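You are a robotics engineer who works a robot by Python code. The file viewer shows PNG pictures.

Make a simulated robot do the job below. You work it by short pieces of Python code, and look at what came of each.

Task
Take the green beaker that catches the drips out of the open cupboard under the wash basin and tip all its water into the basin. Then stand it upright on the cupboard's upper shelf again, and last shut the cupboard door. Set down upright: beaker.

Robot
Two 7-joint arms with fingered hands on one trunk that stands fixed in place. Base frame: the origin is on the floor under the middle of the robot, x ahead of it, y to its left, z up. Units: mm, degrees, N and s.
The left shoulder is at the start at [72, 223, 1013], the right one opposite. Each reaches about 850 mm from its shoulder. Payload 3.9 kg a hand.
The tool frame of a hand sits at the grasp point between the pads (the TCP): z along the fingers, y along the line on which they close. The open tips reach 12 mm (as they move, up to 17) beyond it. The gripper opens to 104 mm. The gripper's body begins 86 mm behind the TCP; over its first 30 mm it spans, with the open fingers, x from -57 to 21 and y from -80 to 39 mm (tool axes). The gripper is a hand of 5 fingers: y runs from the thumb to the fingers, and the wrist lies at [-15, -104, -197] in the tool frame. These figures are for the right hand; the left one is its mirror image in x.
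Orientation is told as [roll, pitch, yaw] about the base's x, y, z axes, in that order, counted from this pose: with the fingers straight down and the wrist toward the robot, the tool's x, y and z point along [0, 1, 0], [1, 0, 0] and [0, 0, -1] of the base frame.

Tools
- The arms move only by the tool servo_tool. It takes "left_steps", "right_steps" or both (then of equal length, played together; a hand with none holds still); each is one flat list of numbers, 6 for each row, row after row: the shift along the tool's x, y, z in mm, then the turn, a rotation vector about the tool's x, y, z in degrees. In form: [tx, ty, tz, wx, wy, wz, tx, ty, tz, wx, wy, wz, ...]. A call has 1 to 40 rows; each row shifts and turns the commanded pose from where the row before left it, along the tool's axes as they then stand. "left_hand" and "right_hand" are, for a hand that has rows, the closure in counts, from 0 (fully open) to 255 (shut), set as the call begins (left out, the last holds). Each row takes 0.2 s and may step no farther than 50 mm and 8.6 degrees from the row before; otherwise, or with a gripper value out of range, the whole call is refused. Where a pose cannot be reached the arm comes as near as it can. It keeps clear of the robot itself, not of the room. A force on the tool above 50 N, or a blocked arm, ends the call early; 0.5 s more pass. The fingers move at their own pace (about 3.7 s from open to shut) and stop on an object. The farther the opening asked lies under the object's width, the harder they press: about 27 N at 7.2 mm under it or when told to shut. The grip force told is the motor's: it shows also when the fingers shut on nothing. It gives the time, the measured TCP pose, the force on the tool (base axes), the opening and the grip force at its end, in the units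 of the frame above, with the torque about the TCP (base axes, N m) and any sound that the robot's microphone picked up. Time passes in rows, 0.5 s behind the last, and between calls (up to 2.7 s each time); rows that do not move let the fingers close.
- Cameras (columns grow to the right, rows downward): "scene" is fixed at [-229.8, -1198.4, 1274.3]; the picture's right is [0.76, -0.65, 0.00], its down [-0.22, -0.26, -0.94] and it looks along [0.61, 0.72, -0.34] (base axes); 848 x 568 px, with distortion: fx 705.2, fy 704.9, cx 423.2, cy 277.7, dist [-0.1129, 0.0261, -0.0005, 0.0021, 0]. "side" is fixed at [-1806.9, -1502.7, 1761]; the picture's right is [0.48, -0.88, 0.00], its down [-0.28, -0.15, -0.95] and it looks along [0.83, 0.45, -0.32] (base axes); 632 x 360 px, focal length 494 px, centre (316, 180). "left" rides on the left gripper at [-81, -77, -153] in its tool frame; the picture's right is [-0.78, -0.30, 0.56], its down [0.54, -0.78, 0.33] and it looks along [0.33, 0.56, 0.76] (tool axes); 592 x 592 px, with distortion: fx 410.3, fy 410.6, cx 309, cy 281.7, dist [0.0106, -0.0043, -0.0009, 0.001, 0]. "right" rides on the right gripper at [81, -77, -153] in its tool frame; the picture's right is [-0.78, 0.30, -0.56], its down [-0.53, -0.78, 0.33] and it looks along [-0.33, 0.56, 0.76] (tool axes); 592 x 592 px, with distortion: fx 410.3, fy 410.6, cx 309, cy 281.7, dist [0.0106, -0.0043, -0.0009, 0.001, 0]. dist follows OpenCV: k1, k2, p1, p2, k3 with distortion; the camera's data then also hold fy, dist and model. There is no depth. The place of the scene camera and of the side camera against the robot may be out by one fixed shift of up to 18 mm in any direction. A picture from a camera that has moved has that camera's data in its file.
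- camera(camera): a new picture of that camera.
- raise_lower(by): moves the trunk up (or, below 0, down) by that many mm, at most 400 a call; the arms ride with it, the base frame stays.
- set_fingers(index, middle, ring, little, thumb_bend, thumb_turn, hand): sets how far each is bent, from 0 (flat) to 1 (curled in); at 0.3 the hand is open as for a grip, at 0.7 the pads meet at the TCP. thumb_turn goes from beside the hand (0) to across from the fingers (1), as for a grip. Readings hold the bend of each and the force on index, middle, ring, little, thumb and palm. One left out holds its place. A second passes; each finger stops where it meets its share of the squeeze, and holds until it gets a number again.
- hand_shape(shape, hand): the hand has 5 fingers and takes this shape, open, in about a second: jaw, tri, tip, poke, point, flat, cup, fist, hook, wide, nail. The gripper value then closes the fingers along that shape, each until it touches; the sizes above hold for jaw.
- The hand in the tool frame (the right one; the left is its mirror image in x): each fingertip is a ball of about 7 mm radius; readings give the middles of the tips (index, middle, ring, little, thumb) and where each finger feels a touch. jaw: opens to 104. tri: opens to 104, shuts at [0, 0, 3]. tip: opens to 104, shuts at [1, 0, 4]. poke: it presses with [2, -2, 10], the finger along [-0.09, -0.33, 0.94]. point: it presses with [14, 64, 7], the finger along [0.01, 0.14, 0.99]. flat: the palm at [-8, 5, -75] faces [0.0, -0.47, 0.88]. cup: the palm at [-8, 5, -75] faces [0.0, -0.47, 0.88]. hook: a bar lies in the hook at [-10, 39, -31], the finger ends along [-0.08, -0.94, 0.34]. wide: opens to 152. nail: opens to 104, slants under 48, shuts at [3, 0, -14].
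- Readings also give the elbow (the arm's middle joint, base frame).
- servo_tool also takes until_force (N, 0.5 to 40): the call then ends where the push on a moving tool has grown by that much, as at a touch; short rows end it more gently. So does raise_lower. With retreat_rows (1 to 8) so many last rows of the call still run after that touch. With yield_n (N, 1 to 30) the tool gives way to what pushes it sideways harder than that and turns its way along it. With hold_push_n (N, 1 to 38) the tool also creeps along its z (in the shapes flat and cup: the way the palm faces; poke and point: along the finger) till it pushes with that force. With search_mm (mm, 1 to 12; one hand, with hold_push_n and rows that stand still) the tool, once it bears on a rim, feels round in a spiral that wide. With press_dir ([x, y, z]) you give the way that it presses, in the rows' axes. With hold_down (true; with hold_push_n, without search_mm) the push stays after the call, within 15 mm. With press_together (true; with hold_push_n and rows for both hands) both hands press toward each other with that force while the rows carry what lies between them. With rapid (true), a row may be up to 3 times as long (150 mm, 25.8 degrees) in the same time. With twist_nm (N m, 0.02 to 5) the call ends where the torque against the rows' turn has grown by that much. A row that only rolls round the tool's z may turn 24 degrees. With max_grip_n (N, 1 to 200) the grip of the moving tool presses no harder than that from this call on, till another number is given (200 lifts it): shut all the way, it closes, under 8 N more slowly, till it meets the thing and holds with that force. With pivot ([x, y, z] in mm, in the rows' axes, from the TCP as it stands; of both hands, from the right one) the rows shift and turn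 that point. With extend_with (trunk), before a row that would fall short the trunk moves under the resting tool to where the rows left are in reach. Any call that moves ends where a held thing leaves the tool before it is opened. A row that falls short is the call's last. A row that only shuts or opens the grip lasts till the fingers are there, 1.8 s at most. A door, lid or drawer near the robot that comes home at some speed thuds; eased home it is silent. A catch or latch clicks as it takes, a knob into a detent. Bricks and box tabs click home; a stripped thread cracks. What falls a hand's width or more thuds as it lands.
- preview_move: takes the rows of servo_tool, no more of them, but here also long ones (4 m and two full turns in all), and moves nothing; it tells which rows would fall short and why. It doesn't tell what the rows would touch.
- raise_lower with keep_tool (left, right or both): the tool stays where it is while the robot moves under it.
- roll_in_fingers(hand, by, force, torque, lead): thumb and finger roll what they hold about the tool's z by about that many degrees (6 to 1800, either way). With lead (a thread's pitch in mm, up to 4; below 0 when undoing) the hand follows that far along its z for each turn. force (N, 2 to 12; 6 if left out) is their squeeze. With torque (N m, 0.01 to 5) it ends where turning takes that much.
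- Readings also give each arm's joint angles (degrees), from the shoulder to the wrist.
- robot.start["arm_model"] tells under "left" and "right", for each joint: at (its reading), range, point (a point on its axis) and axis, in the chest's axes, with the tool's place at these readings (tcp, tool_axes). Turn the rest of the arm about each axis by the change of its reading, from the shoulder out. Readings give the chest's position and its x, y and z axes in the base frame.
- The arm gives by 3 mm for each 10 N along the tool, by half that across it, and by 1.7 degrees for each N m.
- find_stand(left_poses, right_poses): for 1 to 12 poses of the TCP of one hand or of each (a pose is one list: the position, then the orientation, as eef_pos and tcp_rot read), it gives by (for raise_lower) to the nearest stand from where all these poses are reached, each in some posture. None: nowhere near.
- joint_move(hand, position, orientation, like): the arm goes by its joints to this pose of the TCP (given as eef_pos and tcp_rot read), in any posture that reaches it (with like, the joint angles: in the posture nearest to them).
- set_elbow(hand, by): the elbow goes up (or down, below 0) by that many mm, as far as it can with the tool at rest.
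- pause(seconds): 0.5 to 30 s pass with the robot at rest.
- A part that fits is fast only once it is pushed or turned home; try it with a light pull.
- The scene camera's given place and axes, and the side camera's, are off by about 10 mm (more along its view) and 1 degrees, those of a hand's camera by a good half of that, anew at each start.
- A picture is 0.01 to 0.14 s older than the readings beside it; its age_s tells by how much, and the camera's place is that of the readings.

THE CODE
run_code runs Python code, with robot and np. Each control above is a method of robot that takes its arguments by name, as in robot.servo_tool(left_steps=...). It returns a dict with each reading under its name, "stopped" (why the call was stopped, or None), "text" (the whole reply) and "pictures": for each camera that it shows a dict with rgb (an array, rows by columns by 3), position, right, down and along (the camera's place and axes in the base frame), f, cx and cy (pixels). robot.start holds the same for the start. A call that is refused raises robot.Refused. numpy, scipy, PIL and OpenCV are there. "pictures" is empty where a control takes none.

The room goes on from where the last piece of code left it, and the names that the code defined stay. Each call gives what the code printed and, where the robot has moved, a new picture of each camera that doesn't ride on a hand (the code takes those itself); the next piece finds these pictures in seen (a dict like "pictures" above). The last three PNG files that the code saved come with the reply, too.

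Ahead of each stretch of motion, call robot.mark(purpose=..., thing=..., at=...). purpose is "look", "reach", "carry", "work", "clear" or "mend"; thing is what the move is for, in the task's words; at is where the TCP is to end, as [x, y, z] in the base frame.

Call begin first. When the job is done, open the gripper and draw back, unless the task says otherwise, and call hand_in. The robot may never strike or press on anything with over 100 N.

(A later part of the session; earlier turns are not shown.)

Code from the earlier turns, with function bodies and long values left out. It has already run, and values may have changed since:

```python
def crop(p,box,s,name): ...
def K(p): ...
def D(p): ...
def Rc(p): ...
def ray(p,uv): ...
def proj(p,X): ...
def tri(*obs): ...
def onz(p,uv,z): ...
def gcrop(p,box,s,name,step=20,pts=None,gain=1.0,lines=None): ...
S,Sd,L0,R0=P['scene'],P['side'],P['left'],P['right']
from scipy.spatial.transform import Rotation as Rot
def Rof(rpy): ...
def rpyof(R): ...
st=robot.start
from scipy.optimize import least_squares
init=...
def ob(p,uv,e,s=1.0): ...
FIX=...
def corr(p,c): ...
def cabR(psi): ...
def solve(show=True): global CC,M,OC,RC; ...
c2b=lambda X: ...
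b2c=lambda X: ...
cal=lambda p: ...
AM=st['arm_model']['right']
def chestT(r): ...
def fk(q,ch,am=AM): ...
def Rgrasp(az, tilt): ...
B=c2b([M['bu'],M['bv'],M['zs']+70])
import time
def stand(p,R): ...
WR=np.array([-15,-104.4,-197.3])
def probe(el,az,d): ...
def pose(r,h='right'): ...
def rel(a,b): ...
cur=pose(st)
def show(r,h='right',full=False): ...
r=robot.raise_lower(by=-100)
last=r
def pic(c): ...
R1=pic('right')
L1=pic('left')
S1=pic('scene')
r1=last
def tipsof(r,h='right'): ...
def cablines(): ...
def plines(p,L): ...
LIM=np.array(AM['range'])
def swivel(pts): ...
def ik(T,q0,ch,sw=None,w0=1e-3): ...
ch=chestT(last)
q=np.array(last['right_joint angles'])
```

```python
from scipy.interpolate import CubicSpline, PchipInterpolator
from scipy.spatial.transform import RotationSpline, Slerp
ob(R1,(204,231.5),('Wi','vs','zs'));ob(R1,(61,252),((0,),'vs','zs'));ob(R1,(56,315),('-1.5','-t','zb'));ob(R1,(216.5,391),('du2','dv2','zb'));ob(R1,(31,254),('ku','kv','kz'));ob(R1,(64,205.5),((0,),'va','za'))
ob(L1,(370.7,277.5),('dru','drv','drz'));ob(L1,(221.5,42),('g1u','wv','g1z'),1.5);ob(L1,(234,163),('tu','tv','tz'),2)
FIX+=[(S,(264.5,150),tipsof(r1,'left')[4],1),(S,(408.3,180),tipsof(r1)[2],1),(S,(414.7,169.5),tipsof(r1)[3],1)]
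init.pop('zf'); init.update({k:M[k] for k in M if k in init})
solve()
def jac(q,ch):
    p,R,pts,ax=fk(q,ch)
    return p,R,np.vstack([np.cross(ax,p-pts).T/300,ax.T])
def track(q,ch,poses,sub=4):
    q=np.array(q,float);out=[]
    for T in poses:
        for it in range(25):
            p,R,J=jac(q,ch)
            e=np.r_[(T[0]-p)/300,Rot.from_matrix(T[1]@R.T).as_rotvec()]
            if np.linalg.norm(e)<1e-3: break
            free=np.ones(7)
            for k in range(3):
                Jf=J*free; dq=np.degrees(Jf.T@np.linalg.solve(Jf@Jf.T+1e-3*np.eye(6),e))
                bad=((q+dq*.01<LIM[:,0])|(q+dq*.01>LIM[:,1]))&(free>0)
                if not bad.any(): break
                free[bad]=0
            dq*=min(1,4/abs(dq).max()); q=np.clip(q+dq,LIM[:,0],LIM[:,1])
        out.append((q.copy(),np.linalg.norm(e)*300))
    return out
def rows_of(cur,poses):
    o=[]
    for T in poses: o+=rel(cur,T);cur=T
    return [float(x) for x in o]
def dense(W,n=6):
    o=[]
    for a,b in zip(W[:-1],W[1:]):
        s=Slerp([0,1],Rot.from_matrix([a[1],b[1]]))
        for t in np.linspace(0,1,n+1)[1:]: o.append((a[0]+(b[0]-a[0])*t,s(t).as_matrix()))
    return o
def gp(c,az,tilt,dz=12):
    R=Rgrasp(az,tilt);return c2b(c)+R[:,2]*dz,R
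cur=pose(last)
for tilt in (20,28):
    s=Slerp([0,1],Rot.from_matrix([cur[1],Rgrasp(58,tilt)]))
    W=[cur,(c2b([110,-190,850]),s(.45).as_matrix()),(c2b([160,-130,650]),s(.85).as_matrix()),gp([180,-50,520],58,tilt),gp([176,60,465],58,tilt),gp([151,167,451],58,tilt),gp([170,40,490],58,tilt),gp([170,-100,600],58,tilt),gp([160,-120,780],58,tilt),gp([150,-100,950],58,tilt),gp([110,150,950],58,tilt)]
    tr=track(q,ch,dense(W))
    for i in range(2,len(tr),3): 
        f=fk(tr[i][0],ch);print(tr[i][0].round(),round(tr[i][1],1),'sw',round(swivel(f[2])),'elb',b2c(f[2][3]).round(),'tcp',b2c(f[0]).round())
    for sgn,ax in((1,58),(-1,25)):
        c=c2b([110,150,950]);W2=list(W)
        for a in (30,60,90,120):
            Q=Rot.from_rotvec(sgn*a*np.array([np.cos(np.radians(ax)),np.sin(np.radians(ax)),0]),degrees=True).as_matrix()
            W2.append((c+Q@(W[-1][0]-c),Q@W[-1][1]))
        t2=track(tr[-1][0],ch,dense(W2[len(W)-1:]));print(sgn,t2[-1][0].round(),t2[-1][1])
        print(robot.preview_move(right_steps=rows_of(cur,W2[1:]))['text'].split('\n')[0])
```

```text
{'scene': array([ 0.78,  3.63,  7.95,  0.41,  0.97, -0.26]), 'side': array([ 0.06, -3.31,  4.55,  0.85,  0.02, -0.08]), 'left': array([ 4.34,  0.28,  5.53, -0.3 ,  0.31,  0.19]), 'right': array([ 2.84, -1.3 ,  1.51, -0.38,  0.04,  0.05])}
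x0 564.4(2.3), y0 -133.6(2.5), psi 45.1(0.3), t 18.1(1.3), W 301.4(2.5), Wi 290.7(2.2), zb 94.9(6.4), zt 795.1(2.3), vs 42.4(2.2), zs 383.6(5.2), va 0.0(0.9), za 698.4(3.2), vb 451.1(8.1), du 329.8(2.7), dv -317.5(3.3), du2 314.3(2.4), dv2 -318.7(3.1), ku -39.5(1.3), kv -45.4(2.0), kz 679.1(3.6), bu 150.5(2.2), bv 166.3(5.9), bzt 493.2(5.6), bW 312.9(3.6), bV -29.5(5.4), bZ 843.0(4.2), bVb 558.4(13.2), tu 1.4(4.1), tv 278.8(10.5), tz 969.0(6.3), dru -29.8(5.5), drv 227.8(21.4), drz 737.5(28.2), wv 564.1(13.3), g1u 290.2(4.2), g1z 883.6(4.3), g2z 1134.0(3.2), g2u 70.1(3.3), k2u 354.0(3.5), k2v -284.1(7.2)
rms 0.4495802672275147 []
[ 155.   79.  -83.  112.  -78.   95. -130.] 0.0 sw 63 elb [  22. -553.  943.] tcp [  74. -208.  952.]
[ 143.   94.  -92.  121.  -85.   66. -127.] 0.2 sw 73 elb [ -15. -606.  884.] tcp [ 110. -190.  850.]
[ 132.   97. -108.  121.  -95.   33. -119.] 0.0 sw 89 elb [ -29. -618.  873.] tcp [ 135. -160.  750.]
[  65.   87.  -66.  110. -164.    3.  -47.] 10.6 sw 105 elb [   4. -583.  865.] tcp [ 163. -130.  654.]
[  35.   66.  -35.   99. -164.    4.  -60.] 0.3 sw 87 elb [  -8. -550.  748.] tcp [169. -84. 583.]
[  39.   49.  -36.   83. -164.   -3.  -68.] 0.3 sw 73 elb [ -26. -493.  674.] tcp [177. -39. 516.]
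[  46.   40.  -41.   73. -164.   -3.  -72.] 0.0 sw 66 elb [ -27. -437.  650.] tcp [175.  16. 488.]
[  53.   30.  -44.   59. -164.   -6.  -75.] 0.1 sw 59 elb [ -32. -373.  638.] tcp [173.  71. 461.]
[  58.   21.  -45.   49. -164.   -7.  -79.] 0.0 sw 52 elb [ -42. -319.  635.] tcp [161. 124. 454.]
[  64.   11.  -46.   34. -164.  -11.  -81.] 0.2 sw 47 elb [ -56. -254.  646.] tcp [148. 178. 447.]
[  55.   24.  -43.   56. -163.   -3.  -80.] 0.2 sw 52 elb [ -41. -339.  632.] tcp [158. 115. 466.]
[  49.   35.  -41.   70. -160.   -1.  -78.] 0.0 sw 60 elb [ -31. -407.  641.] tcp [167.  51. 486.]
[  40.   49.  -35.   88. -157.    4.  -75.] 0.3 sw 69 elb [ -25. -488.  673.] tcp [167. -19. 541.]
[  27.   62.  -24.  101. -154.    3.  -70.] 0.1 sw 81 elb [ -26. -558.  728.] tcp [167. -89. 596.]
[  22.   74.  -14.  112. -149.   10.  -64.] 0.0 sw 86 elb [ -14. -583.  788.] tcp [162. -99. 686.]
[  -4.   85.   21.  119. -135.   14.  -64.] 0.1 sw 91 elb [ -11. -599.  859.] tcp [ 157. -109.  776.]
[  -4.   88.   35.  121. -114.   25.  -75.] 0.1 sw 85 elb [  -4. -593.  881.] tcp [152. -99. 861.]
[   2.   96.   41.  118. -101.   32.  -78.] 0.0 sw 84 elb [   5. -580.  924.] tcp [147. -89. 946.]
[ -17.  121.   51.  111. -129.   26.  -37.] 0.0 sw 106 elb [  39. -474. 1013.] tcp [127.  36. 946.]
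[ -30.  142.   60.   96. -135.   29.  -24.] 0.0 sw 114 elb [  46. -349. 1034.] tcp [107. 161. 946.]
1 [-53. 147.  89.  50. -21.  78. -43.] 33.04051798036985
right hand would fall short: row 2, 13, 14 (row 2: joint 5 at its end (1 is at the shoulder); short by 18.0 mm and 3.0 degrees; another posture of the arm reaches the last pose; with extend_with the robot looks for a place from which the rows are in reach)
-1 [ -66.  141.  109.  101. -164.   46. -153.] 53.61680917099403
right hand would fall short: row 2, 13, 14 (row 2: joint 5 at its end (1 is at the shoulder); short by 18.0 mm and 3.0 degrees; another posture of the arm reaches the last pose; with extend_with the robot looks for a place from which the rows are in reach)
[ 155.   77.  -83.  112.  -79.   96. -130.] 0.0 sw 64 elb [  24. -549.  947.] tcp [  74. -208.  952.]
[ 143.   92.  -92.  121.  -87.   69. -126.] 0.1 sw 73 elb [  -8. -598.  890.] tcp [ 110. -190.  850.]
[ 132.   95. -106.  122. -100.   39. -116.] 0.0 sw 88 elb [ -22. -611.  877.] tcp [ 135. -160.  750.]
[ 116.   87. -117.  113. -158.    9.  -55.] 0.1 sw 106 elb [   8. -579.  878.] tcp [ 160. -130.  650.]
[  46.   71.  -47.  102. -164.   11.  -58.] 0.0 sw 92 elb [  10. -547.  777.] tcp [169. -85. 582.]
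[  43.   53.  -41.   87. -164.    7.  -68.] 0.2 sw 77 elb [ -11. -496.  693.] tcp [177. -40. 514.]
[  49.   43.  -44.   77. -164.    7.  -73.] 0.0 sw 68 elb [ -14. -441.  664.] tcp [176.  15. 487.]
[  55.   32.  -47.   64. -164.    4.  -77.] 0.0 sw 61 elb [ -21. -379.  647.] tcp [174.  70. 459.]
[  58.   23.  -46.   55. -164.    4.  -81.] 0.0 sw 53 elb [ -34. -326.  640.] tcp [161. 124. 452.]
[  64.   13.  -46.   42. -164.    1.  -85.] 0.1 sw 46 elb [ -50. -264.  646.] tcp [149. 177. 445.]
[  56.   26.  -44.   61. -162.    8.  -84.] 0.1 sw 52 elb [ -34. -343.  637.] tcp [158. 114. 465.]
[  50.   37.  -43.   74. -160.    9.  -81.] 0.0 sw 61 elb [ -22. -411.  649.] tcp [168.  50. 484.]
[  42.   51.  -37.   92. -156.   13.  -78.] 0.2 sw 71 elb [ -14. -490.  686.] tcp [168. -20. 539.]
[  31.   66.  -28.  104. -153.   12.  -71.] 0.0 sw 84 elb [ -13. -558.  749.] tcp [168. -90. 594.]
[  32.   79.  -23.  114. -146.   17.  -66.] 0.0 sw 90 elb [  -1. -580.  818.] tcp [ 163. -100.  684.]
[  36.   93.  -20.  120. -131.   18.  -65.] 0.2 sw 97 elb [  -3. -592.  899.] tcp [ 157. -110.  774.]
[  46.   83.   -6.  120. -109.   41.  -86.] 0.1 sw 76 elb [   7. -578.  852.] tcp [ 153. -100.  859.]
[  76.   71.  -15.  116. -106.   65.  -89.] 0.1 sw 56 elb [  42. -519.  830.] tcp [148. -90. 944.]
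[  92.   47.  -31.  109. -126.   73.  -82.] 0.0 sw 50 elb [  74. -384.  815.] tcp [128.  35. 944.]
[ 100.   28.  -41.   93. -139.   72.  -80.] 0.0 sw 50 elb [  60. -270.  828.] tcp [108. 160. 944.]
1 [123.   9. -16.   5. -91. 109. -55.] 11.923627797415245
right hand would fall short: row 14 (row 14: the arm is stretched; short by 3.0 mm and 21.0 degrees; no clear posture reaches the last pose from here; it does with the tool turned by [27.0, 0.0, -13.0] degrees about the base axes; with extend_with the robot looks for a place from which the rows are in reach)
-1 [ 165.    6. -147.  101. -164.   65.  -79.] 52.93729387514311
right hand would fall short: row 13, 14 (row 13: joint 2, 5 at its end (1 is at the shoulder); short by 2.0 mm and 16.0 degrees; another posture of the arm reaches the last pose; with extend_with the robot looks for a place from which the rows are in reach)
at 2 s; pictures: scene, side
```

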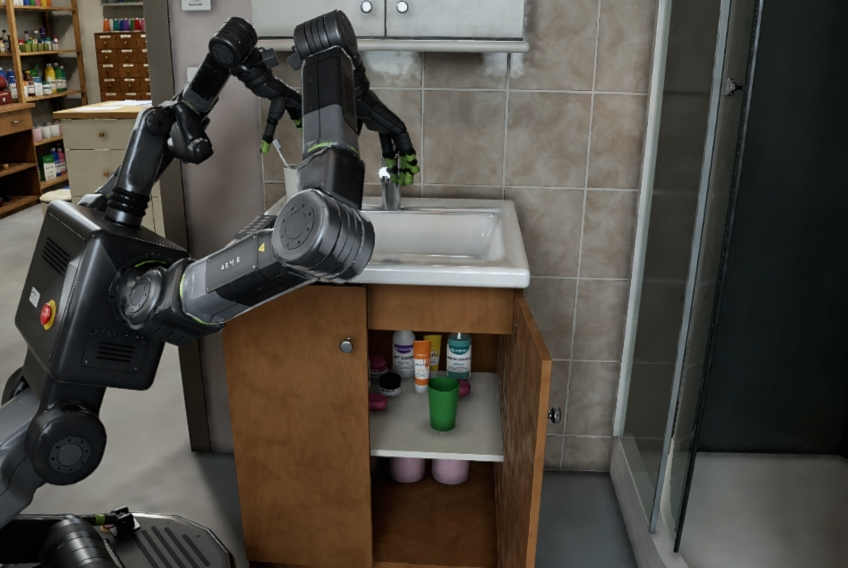

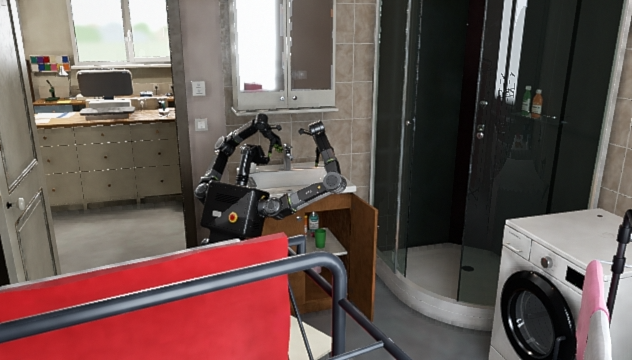

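```python
def boxd(X,lo,hi):
    lo,hi=np.array(lo,float),np.array(hi,float);d=np.maximum(lo-X,X-hi)
    return np.linalg.norm(np.maximum(d,0),axis=-1)+np.minimum(d.max(-1),0)
BOX={'ldoor':((-302,-18,90),(0,0,796)),'knob':((-55,-48,664),(-25,-18,694)),'apron':((0,0,698),(300,18,800)),'side':((290,0,0),(308,470,800)),'shelf':((-290,42,368),(290,451,384)),
'rimF':((-315,-33,800),(315,45,847)),'rimR':((255,-33,800),(315,560,847)),'rimL':((-315,-33,800),(-255,560,847)),'rimB':((-315,380,800),(315,560,847)),'bowl':((-290,0,698),(290,450,750)),'tap':((-25,260,930),(25,460,1030)),
'door':((305,-320,90),(330,-10,796))}
HAND=[((6,59,3),10),((-28,60,0),10),((-43,57,-19),10),((0,-60,2),10),((14,55,-45),14),((-45,50,-55),14),((8,35,-80),22),((-42,30,-85),22),((3,-52,-50),16),((0,-45,-85),24),((-15,-20,-105),44),((-15,-55,-135),42),((-15,-80,-165),42),((-15,-104,-197),56),((81,-77,-153),30)]
def spheres(q,ch):
    p,R,pts,_=fk(q,ch)
    C=[p+R@np.array(c) for c,_ in HAND];Rr=[r for _,r in HAND]
    for t in np.linspace(0,.85,6): C.append(pts[3]+(pts[5]-pts[3])*t);Rr.append(72 if t==0 else 52)
    for t in np.linspace(0,.8,4): C.append(pts[1]+(pts[3]-pts[1])*t);Rr.append(62)
    return b2c(C),np.array(Rr)
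def clear(q,ch,skip=()):
    C,Rr=spheres(q,ch);o=[]
    for k,(lo,hi) in BOX.items():
        if k in skip: continue
        d=boxd(C,lo,hi)-Rr;o.append((round(d.min()),k,int(d.argmin())))
    return sorted(o)[:2]
AZ,TI=61,24
for c,sw in(([170,-80,560],30),([150,-110,580],30),([170,-80,560],45)):
    T1=gp(c,AZ,TI)
    qB,e=ik(T1,[40,30,-30,90,70,-25,30],ch,sw);print(c,qB.round(),e)
    for t in np.linspace(0,1,11):
        qq=q+(qB-q)*t;f=fk(qq,ch)
        n=T1[0]-cur[0];n/=np.linalg.norm(n)
        print('  ',b2c(f[0]).round(),b2c(f[2][3]).round(),round(np.linalg.norm(np.cross(f[0]-cur[0],n))),clear(qq,ch))
    W=[T1,gp([180,60,470],AZ,TI),gp([151,167,453],AZ,TI),gp([170,40,490],AZ,TI),gp([170,-100,600],AZ,TI),gp([160,-120,780],AZ,TI),gp([150,-100,950],AZ,TI),gp([130,130,950],AZ,TI)]
    c=c2b([130,130,950]);Wl=W[-1]
    for a in (30,60,90,120):
        Q=Rot.from_rotvec(-a*np.array([np.cos(np.radians(25)),np.sin(np.radians(25)),0]),degrees=True).as_matrix()
        W.append((c+Q@(Wl[0]-c),Q@Wl[1]))
    tr=track(qB,ch,dense(W))
    for i in range(5,len(tr),6): 
        f=fk(tr[i][0],ch);print(tr[i][0].round(),round(tr[i][1],1),'sw',round(swivel(f[2])),'elb',b2c(f[2][3]).round(),'tcp',b2c(f[0]).round(),clear(tr[i][0],ch))
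```

```text
[170, -80, 560] [ 26.  25.  10.  94.  70. -40.  27.] 1.2335035825727584e-05
   [  36. -227. 1055.] [  19. -495. 1035.] 1 [(239, 'rimF', 0), (280, 'rimL', 21)]
   [ -31. -134. 1046.] [  42. -456. 1018.] 114 [(178, 'rimF', 1), (232, 'ldoor', 1)]
   [-100.  -75. 1069.] [  62. -419.  988.] 205 [(167, 'rimF', 1), (219, 'ldoor', 1)]
   [-128.  -45. 1124.] [  76. -387.  944.] 251 [(192, 'rimF', 5), (208, 'door', 15)]
   [ -89.  -24. 1178.] [  82. -364.  890.] 255 [(174, 'door', 15), (202, 'rimF', 19)]
   [ 1.000e+01 -1.000e+00  1.188e+03] [  76. -351.  830.] 256 [(144, 'rimF', 20), (161, 'door', 15)]
   [ 130.   23. 1125.] [  59. -349.  767.] 275 [(62, 'rimF', 14), (110, 'apron', 14)]
   [223.  37. 994.] [  28. -360.  707.] 276 [(-24, 'rimF', 14), (31, 'apron', 14)]
   [258.  28. 828.] [ -14. -382.  654.] 226 [(-15, 'apron', 3), (-9, 'rimF', 8)]
   [233.  -9. 671.] [ -67. -414.  614.] 127 [(-22, 'bowl', 0), (-15, 'apron', 0)]
   [167. -69. 555.] [-128. -453.  591.] 0 [(57, 'door', 5), (73, 'side', 0)]
[ 46.  11.  -0.  60.  76. -28.   4.] 0.0 sw 14 elb [-104. -323.  594.] tcp [177.  71. 465.] [(32, 'side', 5), (40, 'shelf', 2)]
[ 60.  -0.   1.  36.  85. -21. -17.] 0.0 sw -1 elb [-101. -227.  630.] tcp [148. 178. 448.] [(23, 'shelf', 2), (28, 'ldoor', 20)]
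[ 41.  14.  -1.  70.  69. -30.  15.] 0.0 sw 17 elb [-114. -350.  587.] tcp [167.  51. 485.] [(42, 'side', 5), (58, 'door', 5)]
[ 24.  28.  13. 101.  69. -44.  34.] 0.0 sw 33 elb [-122. -473.  599.] tcp [167. -89. 595.] [(57, 'door', 5), (86, 'side', 0)]
[ 33.  41.  20. 118.  65. -63.  62.] 0.0 sw 34 elb [ -52. -487.  647.] tcp [ 157. -109.  775.] [(49, 'rimF', 0), (63, 'rimR', 0)]
[ 68.  52.   5. 115.  68. -79.  81.] 0.0 sw 32 elb [  45. -448.  754.] tcp [147. -89. 945.] [(79, 'rimF', 1), (90, 'rimR', 1)]
[ 91.  25. -26.  93.  40. -72.  88.] 0.2 sw 35 elb [  46. -264.  784.] tcp [127. 141. 945.] [(73, 'rimF', 7), (82, 'rimR', 2)]
[ 95.  28. -36.  97.  31. -70.  73.] 0.1 sw 45 elb [  57. -276.  804.] tcp [130. 139. 943.] [(84, 'rimF', 19), (105, 'rimR', 2)]
[ 98.  31. -46. 100.  19. -66.  60.] 0.1 sw 55 elb [  64. -287.  819.] tcp [134. 138. 942.] [(77, 'rimF', 3), (128, 'apron', 3)]
[101.  34. -56. 103.   7. -60.  46.] 0.2 sw 64 elb [  69. -301.  830.] tcp [137. 137. 944.] [(59, 'rimF', 20), (112, 'ldoor', 20)]
[103.  38. -65. 105.  -6. -52.  33.] 0.3 sw 72 elb [  74. -317.  838.] tcp [140. 136. 947.] [(3, 'rimF', 14), (58, 'apron', 14)]
[150, -110, 580] [ 20.  24.  16. 102.  69. -45.  29.] 1.5621769745268595e-05
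   [  36. -227. 1055.] [  19. -495. 1035.] 1 [(239, 'rimF', 0), (280, 'rimL', 21)]
   [ -34. -132. 1043.] [  43. -455. 1017.] 118 [(175, 'rimF', 1), (229, 'ldoor', 1)]
   [-108.  -75. 1066.] [  64. -417.  984.] 211 [(163, 'rimF', 2), (215, 'ldoor', 1)]
   [-141.  -48. 1120.] [  78. -385.  938.] 255 [(188, 'rimF', 5), (204, 'door', 15)]
   [-104.  -31. 1175.] [  82. -362.  881.] 253 [(171, 'door', 15), (198, 'rimF', 19)]
   [  -5.  -11. 1186.] [  74. -351.  818.] 244 [(143, 'rimF', 20), (162, 'door', 15)]
   [ 114.   10. 1125.] [  53. -352.  753.] 259 [(61, 'rimF', 14), (110, 'apron', 14)]
   [205.  21. 995.] [  19. -367.  692.] 263 [(-14, 'rimF', 14), (43, 'apron', 14)]
   [238.   8. 834.] [ -29. -393.  641.] 219 [(-6, 'rimF', 8), (-5, 'apron', 3)]
   [212. -34. 684.] [ -86. -430.  605.] 124 [(3, 'apron', 0), (3, 'bowl', 0)]
   [147. -99. 575.] [-151. -472.  588.] 0 [(77, 'door', 5), (108, 'side', 0)]
[ 46.  10.   2.  60.  74. -30.   3.] 0.2 sw 11 elb [-108. -318.  593.] tcp [177.  71. 465.] [(32, 'side', 5), (40, 'shelf', 2)]
[ 60.  -1.   3.  36.  83. -21. -18.] 0.0 sw -3 elb [-103. -225.  630.] tcp [148. 178. 448.] [(23, 'shelf', 2), (28, 'ldoor', 20)]
[ 41.  12.   2.  70.  68. -31.  13.] 0.0 sw 14 elb [-119. -344.  585.] tcp [167.  51. 485.] [(42, 'side', 5), (58, 'door', 5)]
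[ 25.  26.  15. 101.  68. -46.  33.] 0.0 sw 30 elb [-127. -463.  594.] tcp [167. -89. 595.] [(57, 'door', 5), (86, 'side', 0)]
[ 35.  38.  21. 118.  64. -66.  61.] 0.0 sw 31 elb [ -55. -476.  640.] tcp [ 157. -109.  775.] [(49, 'rimF', 0), (63, 'rimR', 0)]
[ 68.  49.   7. 115.  67. -81.  80.] 0.0 sw 29 elb [  44. -436.  748.] tcp [147. -89. 945.] [(79, 'rimF', 1), (90, 'rimR', 1)]
[ 91.  24. -24.  93.  40. -73.  87.] 0.2 sw 33 elb [  43. -259.  780.] tcp [127. 141. 945.] [(73, 'rimF', 7), (82, 'rimR', 2)]
[ 94.  27. -34.  97.  30. -70.  72.] 0.1 sw 43 elb [  54. -272.  800.] tcp [130. 139. 943.] [(82, 'rimF', 19), (105, 'rimR', 2)]
[ 97.  31. -45. 100.  19. -66.  58.] 0.1 sw 54 elb [  62. -284.  815.] tcp [134. 138. 942.] [(76, 'rimF', 19), (127, 'ldoor', 19)]
[100.  34. -55. 103.   7. -60.  45.] 0.2 sw 63 elb [  68. -299.  825.] tcp [137. 137. 944.] [(58, 'rimF', 20), (111, 'ldoor', 20)]
[102.  38. -64. 105.  -6. -52.  31.] 0.3 sw 70 elb [  73. -316.  834.] tcp [140. 136. 947.] [(3, 'rimF', 14), (58, 'apron', 14)]
[170, -80, 560] [ 25.  35.   0.  94.  75. -29.  33.] 1.0039018117580727e-05
   [  36. -227. 1055.] [  19. -495. 1035.] 1 [(239, 'rimF', 0), (280, 'rimL', 21)]
   [ -25. -140. 1039.] [  42. -461. 1015.] 105 [(173, 'rimF', 1), (227, 'ldoor', 1)]
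   [ -86.  -84. 1055.] [  62. -429.  982.] 188 [(150, 'rimF', 1), (203, 'ldoor', 1)]
   [-109.  -50. 1099.] [  76. -404.  939.] 232 [(166, 'rimF', 5), (211, 'door', 15)]
   [ -72.  -24. 1143.] [  82. -387.  888.] 242 [(179, 'door', 15), (184, 'rimF', 7)]
   [  17.    2. 1147.] [  77. -379.  832.] 247 [(131, 'rimF', 13), (166, 'door', 15)]
   [ 124.   26. 1086.] [  62. -382.  775.] 261 [(28, 'rimF', 14), (78, 'apron', 14)]
   [208.  37. 965.] [  36. -396.  721.] 258 [(-16, 'rimF', 14), (24, 'apron', 14)]
   [242.  25. 813.] [  -0. -420.  674.] 209 [(-18, 'apron', 3), (-5, 'bowl', 3)]
   [223. -12. 667.] [ -45. -452.  639.] 117 [(-19, 'bowl', 0), (-17, 'apron', 0)]
   [167. -69. 555.] [ -97. -491.  619.] 0 [(57, 'door', 5), (73, 'side', 0)]
[ 46.  17. -11.  60.  84. -22.   6.] 0.0 sw 26 elb [ -84. -343.  602.] tcp [177.  71. 465.] [(32, 'side', 5), (40, 'shelf', 2)]
[ 60.   3.  -8.  36.  93. -18. -17.] 0.1 sw 8 elb [ -92. -235.  630.] tcp [148. 178. 448.] [(23, 'shelf', 2), (30, 'ldoor', 20)]
[ 42.  21. -12.  70.  75. -22.  20.] 0.0 sw 31 elb [ -86. -376.  599.] tcp [167.  51. 485.] [(42, 'side', 5), (58, 'door', 5)]
[ 22.  40.   4. 101.  73. -32.  41.] 0.0 sw 48 elb [ -91. -515.  634.] tcp [167. -89. 595.] [(57, 'door', 5), (86, 'side', 0)]
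[ 28.  52.  16. 118.  69. -51.  68.] 0.0 sw 49 elb [ -39. -536.  692.] tcp [ 157. -109.  775.] [(49, 'rimF', 0), (63, 'rimR', 0)]
[ 67.  63.  -2. 115.  74. -67.  85.] 0.0 sw 46 elb [  42. -496.  789.] tcp [147. -89. 945.] [(79, 'rimF', 1), (90, 'rimR', 1)]
[ 94.  30. -32.  93.  44. -68.  92.] 0.2 sw 42 elb [  58. -284.  801.] tcp [127. 141. 945.] [(73, 'rimF', 7), (82, 'rimR', 2)]
[ 99.  32. -42.  97.  33. -67.  78.] 0.2 sw 52 elb [  66. -291.  823.] tcp [130. 139. 943.] [(92, 'rimF', 19), (105, 'rimR', 2)]
[102.  34. -52. 100.  21. -64.  64.] 0.1 sw 61 elb [  70. -299.  838.] tcp [134. 138. 942.] [(77, 'rimF', 3), (128, 'apron', 3)]
[105.  36. -62. 103.   8. -60.  51.] 0.2 sw 69 elb [  74. -309.  849.] tcp [137. 137. 944.] [(62, 'rimF', 20), (115, 'ldoor', 20)]
[107.  39. -71. 105.  -6. -52.  37.] 0.3 sw 76 elb [  77. -322.  856.] tcp [140. 136. 947.] [(3, 'rimF', 14), (58, 'apron', 14)]
at 2 s; pictures: none, as the robot has not moved
```

```python
def minjerk(n): 
    t=np.arange(1,n+1)/n; return 10*t**3-15*t**4+6*t**5
def ease(n,a=.3):
    t=(np.arange(n)+.5)/n; v=np.minimum(1,np.minimum(t,1-t)/a); v=np.sin(v*np.pi/2)**1.5
    return np.cumsum(v)/v.sum()
def handpose(w,az,el,roll):
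    # wrist at w (cab), flange axis az/el(down), roll 0 = camera on top, + = supinated
    R=Rgrasp(az,el)@Rot.from_euler('z',roll,degrees=True).as_matrix()@Rot.from_euler('x',37,degrees=True).as_matrix()
    return c2b(w)-R@WR,R
def unhand(T):
    F=T[1]@Rot.from_euler('x',-37,degrees=True).as_matrix();f=F[:,2]
    az=np.degrees(np.arctan2(f[1],f[0]));el=-np.degrees(np.arcsin(f[2]))
    return np.r_[b2c(T[0]+T[1]@WR),az,el,Rot.from_matrix(Rgrasp(az,el).T@F).as_rotvec(degrees=True)[2]]
h0=unhand(cur);print(h0.round())
T1=gp([160,-110,560],AZ,TI);print(unhand(T1).round())
qB,e=ik(T1,[40,30,-30,90,70,-25,30],ch,38);print(qB.round())
for hM in ([20,-360,850,20,25,60],[20,-360,780,20,25,90],[30,-370,760,15,30,120],[20,-360,900,20,25,0]):
    hM=np.array(hM,float)
    ps=[handpose(h[:3],*h[3:]) for h in [h0+(hM-h0)*t for t in ease(26,.2)]]
    tr=track(q,ch,ps);qM=tr[-1][0]
    rw=np.array(rows_of(cur,ps)).reshape(-1,6)
    print(hM,qM.round(),max(t[1] for t in tr),min(clear(t[0],ch)[0] for t in tr),np.linalg.norm(rw[:,:3],axis=1).max(),np.linalg.norm(rw[:,3:],axis=1).max())
    print(robot.preview_move(right_steps=rows_of(cur,ps))['text'].split('\n')[0])
    for t in np.linspace(0,1,7):
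        qq=qM+(qB-qM)*t;f=fk(qq,ch)
        n=T1[0]-ps[-1][0];n/=np.linalg.norm(n)
        print('  ',b2c(f[0]).round(),b2c(f[2][3]).round(),round(np.linalg.norm(np.cross(f[0]-ps[-1][0],n))),clear(qq,ch))
```

```text
[ -10. -296. 1261.    0.   59.  -89.]
[ 108. -307.  622.   21.   19.  -15.]
[ 20.  29.  11.  97.  75. -37.  27.]
[  20. -360.  850.   20.   25.   60.] [ 144.  109. -122.  137. -118.   31.   -9.] 0.15223203205480534 (113, 'rimF', 3) 15.750373099142712 6.766984890135604
every row is in reach
   [ 107. -163.  791.] [ -75. -647.  833.] 0 [(121, 'rimF', 3), (144, 'apron', 1)]
   [  98. -104.  836.] [ -23. -613.  881.] 68 [(43, 'rimF', 1), (72, 'apron', 1)]
   [ 95. -34. 879.] [  25. -556.  877.] 147 [(-19, 'rimF', 0), (28, 'apron', 0)]
   [126.  14. 884.] [  49. -502.  824.] 196 [(-4, 'rimF', 6), (46, 'apron', 6)]
   [176.  24. 812.] [  32. -469.  741.] 196 [(-12, 'rimF', 10), (3, 'apron', 3)]
   [191. -11. 678.] [ -31. -467.  657.] 128 [(-29, 'bowl', 0), (-16, 'apron', 1)]
   [157. -99. 555.] [-133. -491.  602.] 0 [(67, 'door', 5), (100, 'side', 0)]
[  20. -360.  780.   20.   25.   90.] [ 150.  110. -142.  133. -135.   22.   27.] 0.28768545349640595 (109, 'rimF', 3) 18.49352542944188 8.128070934454042
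every row is in reach
   [ 125. -172.  719.] [ -78. -645.  815.] 0 [(140, 'rimF', 3), (144, 'apron', 1)]
   [ 137. -129.  762.] [ -27. -616.  872.] 59 [(87, 'apron', 1), (87, 'bowl', 1)]
   [135. -50. 808.] [  23. -560.  877.] 148 [(-19, 'rimF', 2), (0, 'apron', 1)]
   [144.  13. 822.] [  50. -502.  828.] 212 [(-37, 'rimF', 6), (4, 'apron', 4)]
   [173.  31. 770.] [  35. -467.  745.] 211 [(-42, 'rimF', 6), (-1, 'apron', 3)]
   [181.  -3. 659.] [ -28. -464.  659.] 135 [(-16, 'apron', 4), (-16, 'bowl', 4)]
   [157. -99. 555.] [-133. -491.  602.] 0 [(67, 'door', 5), (100, 'side', 0)]
[  30. -370.  760.   15.   30.  120.] [ 154.  113. -147.  130. -135.   26.   54.] 0.25546315360682575 (120, 'door', 3) 21.806282429031803 9.522091903439168
every row is in reach
   [ 158. -210.  670.] [ -89. -646.  798.] 0 [(120, 'door', 3), (171, 'knob', 5)]
   [ 171. -167.  724.] [ -38. -625.  866.] 70 [(94, 'door', 3), (113, 'apron', 1)]
   [160. -74. 779.] [  16. -570.  880.] 174 [(-3, 'rimF', 2), (18, 'apron', 1)]
   [154.   4. 806.] [  48. -509.  835.] 249 [(-31, 'rimF', 4), (3, 'apron', 4)]
   [174.  31. 767.] [  37. -469.  751.] 242 [(-38, 'rimF', 6), (-3, 'apron', 3)]
   [182.  -1. 661.] [ -25. -464.  661.] 147 [(-15, 'apron', 4), (-15, 'bowl', 4)]
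   [157. -99. 555.] [-133. -491.  602.] 0 [(67, 'door', 5), (100, 'side', 0)]
[  20. -360.  900.   20.   25.    0.] [ 144.  107. -111.  137. -108.   38.  -71.] 0.21670256532401708 (101, 'rimF', 0) 14.013459342785804 4.128718849843618
every row is in reach
   [  75. -158.  820.] [ -68. -644.  841.] 0 [(101, 'rimF', 0), (135, 'apron', 0)]
   [ 48. -93. 885.] [ -18. -608.  885.] 79 [(26, 'rimF', 0), (70, 'apron', 1)]
   [ 54. -31. 945.] [  29. -551.  878.] 152 [(13, 'rimF', 4), (68, 'apron', 4)]
   [114.   9. 948.] [  50. -499.  824.] 201 [(24, 'rimF', 6), (73, 'apron', 6)]
   [186.  17. 852.] [  32. -467.  740.] 206 [(-20, 'rimF', 3), (19, 'apron', 3)]
   [202. -16. 692.] [ -31. -466.  657.] 134 [(-26, 'bowl', 0), (-12, 'apron', 1)]
   [157. -99. 555.] [-133. -491.  602.] 0 [(67, 'door', 5), (100, 'side', 0)]
at 2 s; pictures: scene, side
```

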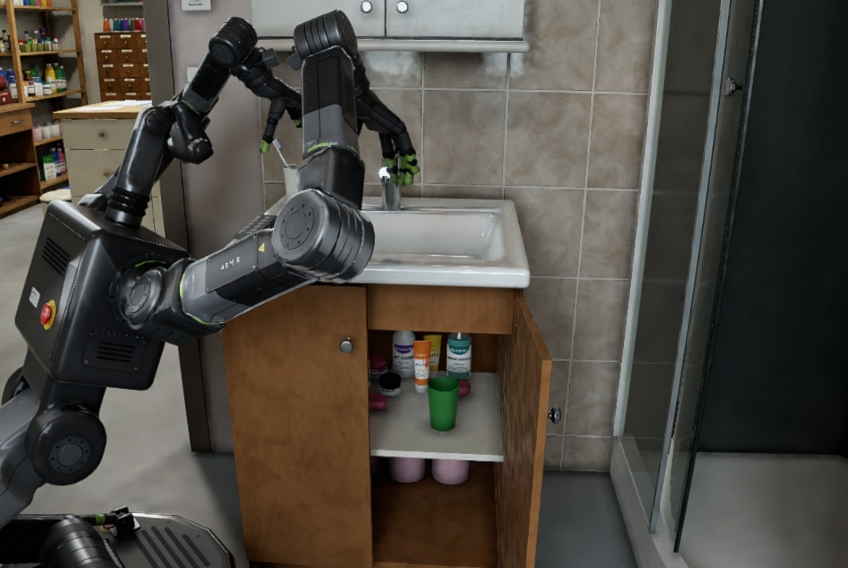

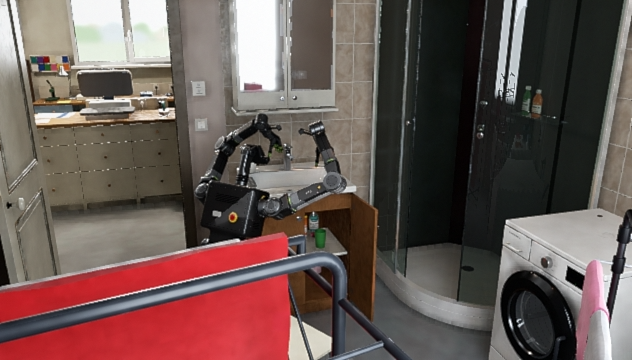

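```python
from scipy.optimize import minimize
AX=np.array(AM['axis']);AX/=np.linalg.norm(AX,axis=1)[:,None];PT=np.array(AM['point'])
def fkv(Q,ch):
    Q=np.atleast_2d(Q);n=len(Q);R=np.tile(np.eye(3),(n,1,1));t=np.zeros((n,3));pts=[]
    for i in range(7):
        pts.append(R@PT[i]+t)
        Ri=Rot.from_rotvec(np.outer(np.radians(Q[:,i]-AM['at'][i]),AX[i])).as_matrix()
        t=t+np.einsum('nij,nj->ni',R,PT[i]-Ri@PT[i]);R=R@Ri
    c,C=ch
    return c+(R@np.array(AM['tcp'])+t)@C.T,C@R@np.array(AM['tool_axes']).T,c+np.stack(pts,1)@C.T
HC=np.array([c for c,_ in HAND],float);RR=np.array([r for _,r in HAND]+[72]+[52]*5+[62]*4)
lp,lR=pose(last,'left')
SELF=[(lp+lR@(np.array(c)*[-1,1,1]),r) for c,r in HAND]+[(np.array([310,0,1130]),110),(np.array([110,-60,860]),130),(np.array([60,-60,740]),130),(np.array([-20,-20,600]),120)]
SC=b2c([s[0] for s in SELF]);SR=np.array([s[1] for s in SELF])
def clearv(Q,ch):
    p,R,pts=fkv(Q,ch)
    C=[p[:,None]+np.einsum('nij,kj->nki',R,HC)]
    C.append(pts[:,3,None]+(pts[:,5]-pts[:,3])[:,None]*np.linspace(0,.85,6)[None,:,None])
    C.append(pts[:,1,None]+(pts[:,3]-pts[:,1])[:,None]*np.linspace(0,.8,4)[None,:,None])
    C=b2c(np.concatenate(C,1))
    d=np.min([(boxd(C,lo,hi)-RR).min(1) for lo,hi in BOX.values()],0)
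    ds=(np.linalg.norm(C[:,:21,None]-SC,axis=-1)-RR[:21,None]-SR).min((1,2))
    return d,ds,p,R,pts
ts=np.linspace(0,1,17)[:,None]
print(clearv(q,ch)[:2])
def seg(qa,qb):
    d,ds,p,R,pts=clearv(qa+(qb-qa)*ts,ch)
    n=p[-1]-p[0];L=np.linalg.norm(n);n/=L
    dev=np.linalg.norm(p-p[0]-np.clip((p-p[0])@n,0,L)[:,None]*n,axis=1)
    ln=np.linalg.norm(np.diff(p,axis=0),axis=1).sum();lw=np.linalg.norm(np.diff(pts[:,5],axis=0),axis=1).sum()
    return d,ds,dev,ln,lw,p
def cost(x,single):
    c=0
    for qa,qb in((q,x),(x,qB)):
        d,ds,dev,ln,lw,p=seg(qa,qb)
        c+=ln+lw+.1*(np.maximum(0,85-d[:-2] if qb is qB else 85-d)**2).sum()+.1*(np.maximum(0,80-ds)**2).sum()+.1*(np.maximum(0,dev-150)**2).sum()+.5*np.linalg.norm(qb-qa)
    return c
rng=np.random.default_rng(0);best={}
for single in(1,0):
    bd=[tuple(l+[8,-8]) for l in LIM]
    if single: bd[5]=(-80,-22);bd[4]=(-10,130);bd[6]=(-40,130)
    sols=[]
    for k in range(4):
        x0=np.clip((q+qB)/2+rng.normal(0,25,7),[b[0] for b in bd],[b[1] for b in bd])
        s=minimize(cost,x0,args=(single,),bounds=bd,method='L-BFGS-B',options=dict(maxiter=80));sols.append((s.fun,s.x))
    for f_,x in sorted(sols,key=lambda a:a[0])[:2]:
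        print(single,round(f_),x.round())
        for qa,qb in((q,x),(x,qB)):
            d,ds,dev,ln,lw,p=seg(qa,qb);print('   ',d.min().round(),ds.min().round(),dev.max().round(),round(ln),round(lw),b2c(p[::4]).round().tolist())
    best[single]=min(sols,key=lambda a:a[0])[1]
```

```text
(array([238.68848015]), array([115.77198833]))
1 2116 [ 19. 132. -35. 136.  58. -22. -40.]
    76.0 116.0 137.0 666 515 [[36.0, -227.0, 1055.0], [-23.0, -154.0, 969.0], [40.0, -139.0, 968.0], [162.0, -183.0, 831.0], [120.0, -352.0, 644.0]]
    59.0 159.0 19.0 280 268 [[120.0, -352.0, 644.0], [130.0, -257.0, 604.0], [139.0, -177.0, 592.0], [152.0, -125.0, 585.0], [157.0, -99.0, 555.0]]
1 3926 [ 62. 131.  -2. 136.  96. -22. 130.]
    193.0 76.0 157.0 472 371 [[36.0, -227.0, 1055.0], [-74.0, -182.0, 1099.0], [-41.0, -222.0, 1195.0], [-2.0, -202.0, 1178.0], [3.0, -131.0, 1054.0]]
    24.0 117.0 114.0 591 584 [[3.0, -131.0, 1054.0], [65.0, -109.0, 1026.0], [146.0, -97.0, 937.0], [197.0, -95.0, 771.0], [157.0, -99.0, 555.0]]
0 3715 [ 72. 111.  -8. 136. 134.  41. 100.]
    198.0 70.0 156.0 525 283 [[36.0, -227.0, 1055.0], [-129.0, -224.0, 1066.0], [-167.0, -296.0, 1178.0], [-134.0, -321.0, 1254.0], [-60.0, -249.0, 1269.0]]
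    22.0 144.0 154.0 843 542 [[-60.0, -249.0, 1269.0], [27.0, -176.0, 1197.0], [129.0, -114.0, 1057.0], [197.0, -81.0, 833.0], [157.0, -99.0, 555.0]]
0 3998 [ 67. 138. -22. 136.  95.  55. -17.]
    194.0 78.0 153.0 478 378 [[36.0, -227.0, 1055.0], [-75.0, -245.0, 1014.0], [-129.0, -300.0, 1099.0], [-106.0, -288.0, 1187.0], [-51.0, -181.0, 1169.0]]
    10.0 78.0 156.0 749 538 [[-51.0, -181.0, 1169.0], [52.0, -129.0, 1108.0], [156.0, -95.0, 990.0], [215.0, -86.0, 795.0], [157.0, -99.0, 555.0]]
at 2 s; pictures: none, as the robot has not moved
```

```python
t0=time.time()
def segv(QA,QB):
    n=len(QA);Q=(QA[:,None]+(QB-QA)[:,None]*ts[None]).reshape(-1,7)
    d,ds,p,R,pts=clearv(Q,ch);d=d.reshape(n,-1);ds=ds.reshape(n,-1);p=p.reshape(n,-1,3);w=pts[:,5].reshape(n,-1,3)
    v=p[:,-1]-p[:,0];L=np.linalg.norm(v,axis=1)+1e-6;v/=L[:,None]
    pp=p-p[:,:1];s=np.clip(np.einsum('nkj,nj->nk',pp,v),0,L[:,None])
    dev=np.linalg.norm(pp-s[...,None]*v[:,None],axis=2)
    ln=np.linalg.norm(np.diff(p,axis=1),axis=2).sum(1)+np.linalg.norm(np.diff(w,axis=1),axis=2).sum(1)
    sink=np.maximum(0,np.minimum(p[:,0,2],p[:,-1,2])[:,None]-30-p[...,2])
    return ln+.15*((np.maximum(0,75-d)**2).sum(1)+(np.maximum(0,80-ds)**2).sum(1)+(np.maximum(0,dev-160)**2).sum(1)+(sink**2).sum(1))+.7*np.linalg.norm(QB-QA,axis=1)
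def costv(X):
    n=len(X);Qs=[np.tile(q,(n,1))]+[X[:,i:i+7] for i in range(0,X.shape[1],7)]+[np.tile(qB,(n,1))]
    return sum(segv(a,b) for a,b in zip(Qs[:-1],Qs[1:]))
def fg(x):
    c=costv(np.vstack([x,x+.02*np.eye(len(x))]));return c[0],(c[1:]-c[0])/.02
bB=[(-40,120),(0,75),(-70,60),(20,136),(-10,140),(-80,-22),(-40,130)]
bM=[(-40,160),(0,80),(-100,60),(20,136),(-155,150),(-100,105),(-160,160)]
for nm,bd in(('single',bB),('via',bM),('via2',bM+bB)):
    bd=np.array(bd,float);X=rng.uniform(bd[:,0],bd[:,1],(500,len(bd)));c=costv(X);sols=[]
    for x0 in X[np.argsort(c)[:3]]:
        s=minimize(fg,x0,jac=True,bounds=bd,method='L-BFGS-B',options=dict(maxiter=50));sols.append((s.fun,s.x))
    for f_,x in sorted(sols,key=lambda a:a[0])[:2]:
        print(nm,round(f_),x.round(),round(time.time()-t0))
        Qs=[q]+list(x.reshape(-1,7))+[qB]
        for qa,qb in zip(Qs[:-1],Qs[1:]):
            d,ds,dev,ln,lw,p=seg(qa,qb);print('   ',d.min().round(),ds.min().round(),dev.max().round(),round(ln),round(lw),b2c(p[::4]).round().tolist())
    best[nm]=min(sols,key=lambda a:a[0])[1]
```

```text
single 2460 [-40.  75.  40. 122. 117. -22.  72.] 3
    62.0 75.0 168.0 872 629 [[36.0, -227.0, 1055.0], [-94.0, -119.0, 1045.0], [62.0, -99.0, 1065.0], [173.0, -114.0, 839.0], [56.0, -175.0, 659.0]]
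    66.0 159.0 88.0 256 225 [[56.0, -175.0, 659.0], [112.0, -209.0, 645.0], [146.0, -217.0, 614.0], [160.0, -182.0, 577.0], [157.0, -99.0, 555.0]]
single 2468 [-37.  75.  39. 121. 114. -22.  62.] 3
    60.0 75.0 168.0 881 622 [[36.0, -227.0, 1055.0], [-93.0, -119.0, 1046.0], [61.0, -100.0, 1072.0], [182.0, -113.0, 846.0], [64.0, -175.0, 660.0]]
    65.0 159.0 85.0 249 221 [[64.0, -175.0, 660.0], [118.0, -208.0, 644.0], [150.0, -215.0, 613.0], [162.0, -179.0, 577.0], [157.0, -99.0, 555.0]]
via 2005 [  2.  80. -21. 129.  87.  53.  92.] 6
    70.0 100.0 161.0 459 699 [[36.0, -227.0, 1055.0], [-85.0, -155.0, 956.0], [-102.0, -142.0, 960.0], [-34.0, -136.0, 919.0], [50.0, -151.0, 785.0]]
    63.0 159.0 45.0 282 153 [[50.0, -151.0, 785.0], [85.0, -116.0, 746.0], [129.0, -98.0, 695.0], [160.0, -96.0, 629.0], [157.0, -99.0, 555.0]]
via 2006 [  1.  80. -20. 128.  85.  53. 103.] 6
    69.0 103.0 161.0 450 707 [[36.0, -227.0, 1055.0], [-83.0, -153.0, 954.0], [-101.0, -140.0, 951.0], [-38.0, -141.0, 912.0], [53.0, -157.0, 783.0]]
    63.0 159.0 44.0 280 151 [[53.0, -157.0, 783.0], [88.0, -121.0, 744.0], [131.0, -102.0, 692.0], [161.0, -99.0, 627.0], [157.0, -99.0, 555.0]]
via2 1768 [  0.  80.  -4. 116.  41.  66.  23.   9.  43.   7. 111.  73. -22.  62.] 12
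    81.0 109.0 105.0 337 647 [[36.0, -227.0, 1055.0], [-43.0, -159.0, 948.0], [-68.0, -147.0, 927.0], [-25.0, -146.0, 893.0], [20.0, -156.0, 816.0]]
    72.0 196.0 61.0 271 54 [[20.0, -156.0, 816.0], [88.0, -133.0, 780.0], [136.0, -126.0, 729.0], [149.0, -122.0, 670.0], [126.0, -113.0, 619.0]]
    67.0 159.0 7.0 75 58 [[126.0, -113.0, 619.0], [139.0, -113.0, 603.0], [148.0, -110.0, 587.0], [154.0, -106.0, 571.0], [157.0, -99.0, 555.0]]
via2 1773 [ -1.  80.  -2. 118.  39.  68.   1.   8.  40.  10. 113.  78. -22.  50.] 12
    80.0 109.0 103.0 333 637 [[36.0, -227.0, 1055.0], [-44.0, -163.0, 944.0], [-76.0, -157.0, 927.0], [-35.0, -153.0, 904.0], [14.0, -153.0, 826.0]]
    74.0 187.0 65.0 270 51 [[14.0, -153.0, 826.0], [89.0, -133.0, 793.0], [138.0, -129.0, 742.0], [150.0, -126.0, 686.0], [122.0, -116.0, 642.0]]
    67.0 159.0 7.0 96 68 [[122.0, -116.0, 642.0], [136.0, -114.0, 620.0], [146.0, -111.0, 598.0], [153.0, -106.0, 576.0], [157.0, -99.0, 555.0]]
at 2 s; pictures: none, as the robot has not moved
```

```python
def segv(QA,QB,dm=90):
    n=len(QA);Q=(QA[:,None]+(QB-QA)[:,None]*ts[None]).reshape(-1,7)
    d,ds,p,R,pts=clearv(Q,ch);d=d.reshape(n,-1);ds=ds.reshape(n,-1);p=p.reshape(n,-1,3);w=pts[:,5].reshape(n,-1,3)
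    v=p[:,-1]-p[:,0];L=np.linalg.norm(v,axis=1)+1e-6;v/=L[:,None]
    pp=p-p[:,:1];s=np.clip(np.einsum('nkj,nj->nk',pp,v),0,L[:,None])
    dev=np.linalg.norm(pp-s[...,None]*v[:,None],axis=2)
    ln=1.5*np.linalg.norm(np.diff(p,axis=1),axis=2).sum(1)+.7*np.linalg.norm(np.diff(w,axis=1),axis=2).sum(1)
    sink=np.maximum(0,np.minimum(p[:,0,2],p[:,-1,2])[:,None]-20-p[...,2])
    return ln+.15*((np.maximum(0,dm-d)**2).sum(1)+(np.maximum(0,100-ds)**2).sum(1)+(np.maximum(0,dev-120)**2).sum(1)+(sink**2).sum(1))+.7*np.linalg.norm(QB-QA,axis=1)
bM=[(-40,160),(0,85),(-100,60),(20,132),(-155,150),(-100,105),(-160,160)]
cand=[]
for c,sw in(([140,-130,580],40),([140,-130,580],50),([135,-130,620],45)):
    T1=gp(c,AZ,TI);qB,e=ik(T1,[40,30,-30,90,70,-25,30],ch,sw)
    for x0 in(best['via2'][:7],best['via']):
        s=minimize(fg,x0,jac=True,bounds=bM,method='L-BFGS-B',options=dict(maxiter=100));x=s.x
        print(c,sw,round(s.fun),x.round(),qB.round());cand.append((x,qB,T1))
        for qa,qb in((q,x),(x,qB)):
            d,ds,dev,ln,lw,p=seg(qa,qb);print('   ',d.min().round(),ds.min().round(),dev.max().round(),round(ln),round(lw),b2c(p[::4]).round().tolist())
    Rcam=cur[1].T@Rc(R1);pc=cur[1].T@(R1['position']-cur[0])
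    v=dict(R1);v['position']=T1[0]+T1[1]@pc;v['right'],v['down'],v['along']=(T1[1]@Rcam).T
    print(proj(v,c2b([[151,166,384],[151,166,493]])))
```

```text
[140, -130, 580] 40 2010 [-15.  85. -10. 130.  71.  61. 104.] [ 14.  30.  15. 105.  74. -39.  31.]
    79.0 102.0 123.0 378 719 [[36.0, -227.0, 1055.0], [-69.0, -158.0, 934.0], [-101.0, -156.0, 909.0], [-73.0, -169.0, 881.0], [-1.0, -174.0, 796.0]]
    81.0 158.0 45.0 292 131 [[-1.0, -174.0, 796.0], [52.0, -142.0, 750.0], [110.0, -129.0, 696.0], [145.0, -127.0, 635.0], [137.0, -119.0, 575.0]]
[140, -130, 580] 40 2010 [-16.  85. -10. 130.  71.  61. 104.] [ 14.  30.  15. 105.  74. -39.  31.]
    79.0 102.0 123.0 378 719 [[36.0, -227.0, 1055.0], [-69.0, -158.0, 934.0], [-101.0, -156.0, 909.0], [-73.0, -169.0, 881.0], [-1.0, -174.0, 796.0]]
    81.0 158.0 45.0 292 131 [[-1.0, -174.0, 796.0], [52.0, -142.0, 750.0], [110.0, -129.0, 696.0], [145.0, -127.0, 635.0], [137.0, -119.0, 575.0]]
[[223.61209846 367.91703506]
 [161.3722993  317.2704169 ]]
[140, -130, 580] 50 1946 [-13.  85. -10. 127.  70.  62.  95.] [ 12.  37.   9. 105.  76. -31.  35.]
    78.0 108.0 123.0 371 708 [[36.0, -227.0, 1055.0], [-67.0, -159.0, 937.0], [-94.0, -154.0, 916.0], [-60.0, -164.0, 883.0], [8.0, -172.0, 800.0]]
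    82.0 181.0 41.0 285 112 [[8.0, -172.0, 800.0], [61.0, -142.0, 749.0], [114.0, -130.0, 693.0], [143.0, -126.0, 632.0], [137.0, -119.0, 575.0]]
[140, -130, 580] 50 1946 [-13.  85. -10. 127.  70.  62.  95.] [ 12.  37.   9. 105.  76. -31.  35.]
    78.0 108.0 123.0 371 708 [[36.0, -227.0, 1055.0], [-67.0, -159.0, 937.0], [-94.0, -154.0, 916.0], [-60.0, -164.0, 883.0], [8.0, -172.0, 800.0]]
    82.0 181.0 41.0 285 112 [[8.0, -172.0, 800.0], [61.0, -142.0, 749.0], [114.0, -130.0, 693.0], [143.0, -126.0, 632.0], [137.0, -119.0, 575.0]]
[[223.61209846 367.91703506]
 [161.3722993  317.2704169 ]]
[135, -130, 620] 45 1819 [-18.  85.  -1. 124.  69.  61.  86.] [ 13.  36.  14. 111.  70. -38.  43.]
    82.0 109.0 122.0 367 696 [[36.0, -227.0, 1055.0], [-63.0, -158.0, 942.0], [-81.0, -153.0, 924.0], [-40.0, -161.0, 885.0], [22.0, -169.0, 800.0]]
    84.0 176.0 40.0 243 81 [[22.0, -169.0, 800.0], [73.0, -145.0, 759.0], [119.0, -135.0, 712.0], [142.0, -130.0, 662.0], [132.0, -119.0, 615.0]]
[135, -130, 620] 45 1819 [-18.  85.  -1. 124.  69.  61.  86.] [ 13.  36.  14. 111.  70. -38.  43.]
    82.0 109.0 122.0 367 696 [[36.0, -227.0, 1055.0], [-63.0, -158.0, 942.0], [-81.0, -153.0, 924.0], [-40.0, -161.0, 885.0], [22.0, -169.0, 800.0]]
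    84.0 176.0 40.0 243 81 [[22.0, -169.0, 800.0], [73.0, -145.0, 759.0], [119.0, -134.0, 712.0], [142.0, -130.0, 662.0], [132.0, -119.0, 615.0]]
[[244.69524677 379.9436868 ]
 [189.0883625  333.93231254]]
at 2 s; pictures: none, as the robot has not moved
```

```python
x,qB,T1=cand[-1]
fl=lambda v:[float(a) for a in v]
TM=fk(x,ch)[:2]
robot.mark(purpose='reach',thing='green beaker',at=fl(T1[0].round()))
last=robot.joint_move(hand='right',position=fl(TM[0]),orientation=fl(rpyof(TM[1])),like=fl(x));show(last)
qn=np.array(last['right_joint angles']);ch=chestT(last)
d,ds,dev,ln,lw,p=seg(qn,qB);print(d.min(),ds.min(),dev.max())
if last['stopped'] is None and d.min()>60 and dev.max()<120:
    last=robot.joint_move(hand='right',position=fl(T1[0]),orientation=fl(rpyof(T1[1])),like=fl(qB));show(last)
r2=last;R2=pic('right');S2=pic('scene')
def circ(c,r): a=np.linspace(0,2*np.pi,40);return c2b(np.c_[c[0]+r*np.cos(a),c[1]+r*np.sin(a),np.full(40,c[2])])
gcrop(R2,(0,0,592,592),2,'a.png',lines=plines(R2,cablines()+[circ((M['bu'],M['bv'],M['zs']),30),circ((M['bu'],M['bv'],M['bzt']),37)]),gain=1.3)
```

```text
Traceback (most recent call last):
  File "code17", line 6, in <module>
    last=robot.joint_move(hand='right',position=fl(TM[0]),orientation=fl(rpyof(TM[1])),like=fl(x));show(last)
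Refused: it found no way there; nothing moved
at 2 s; pictures: scene, side
```

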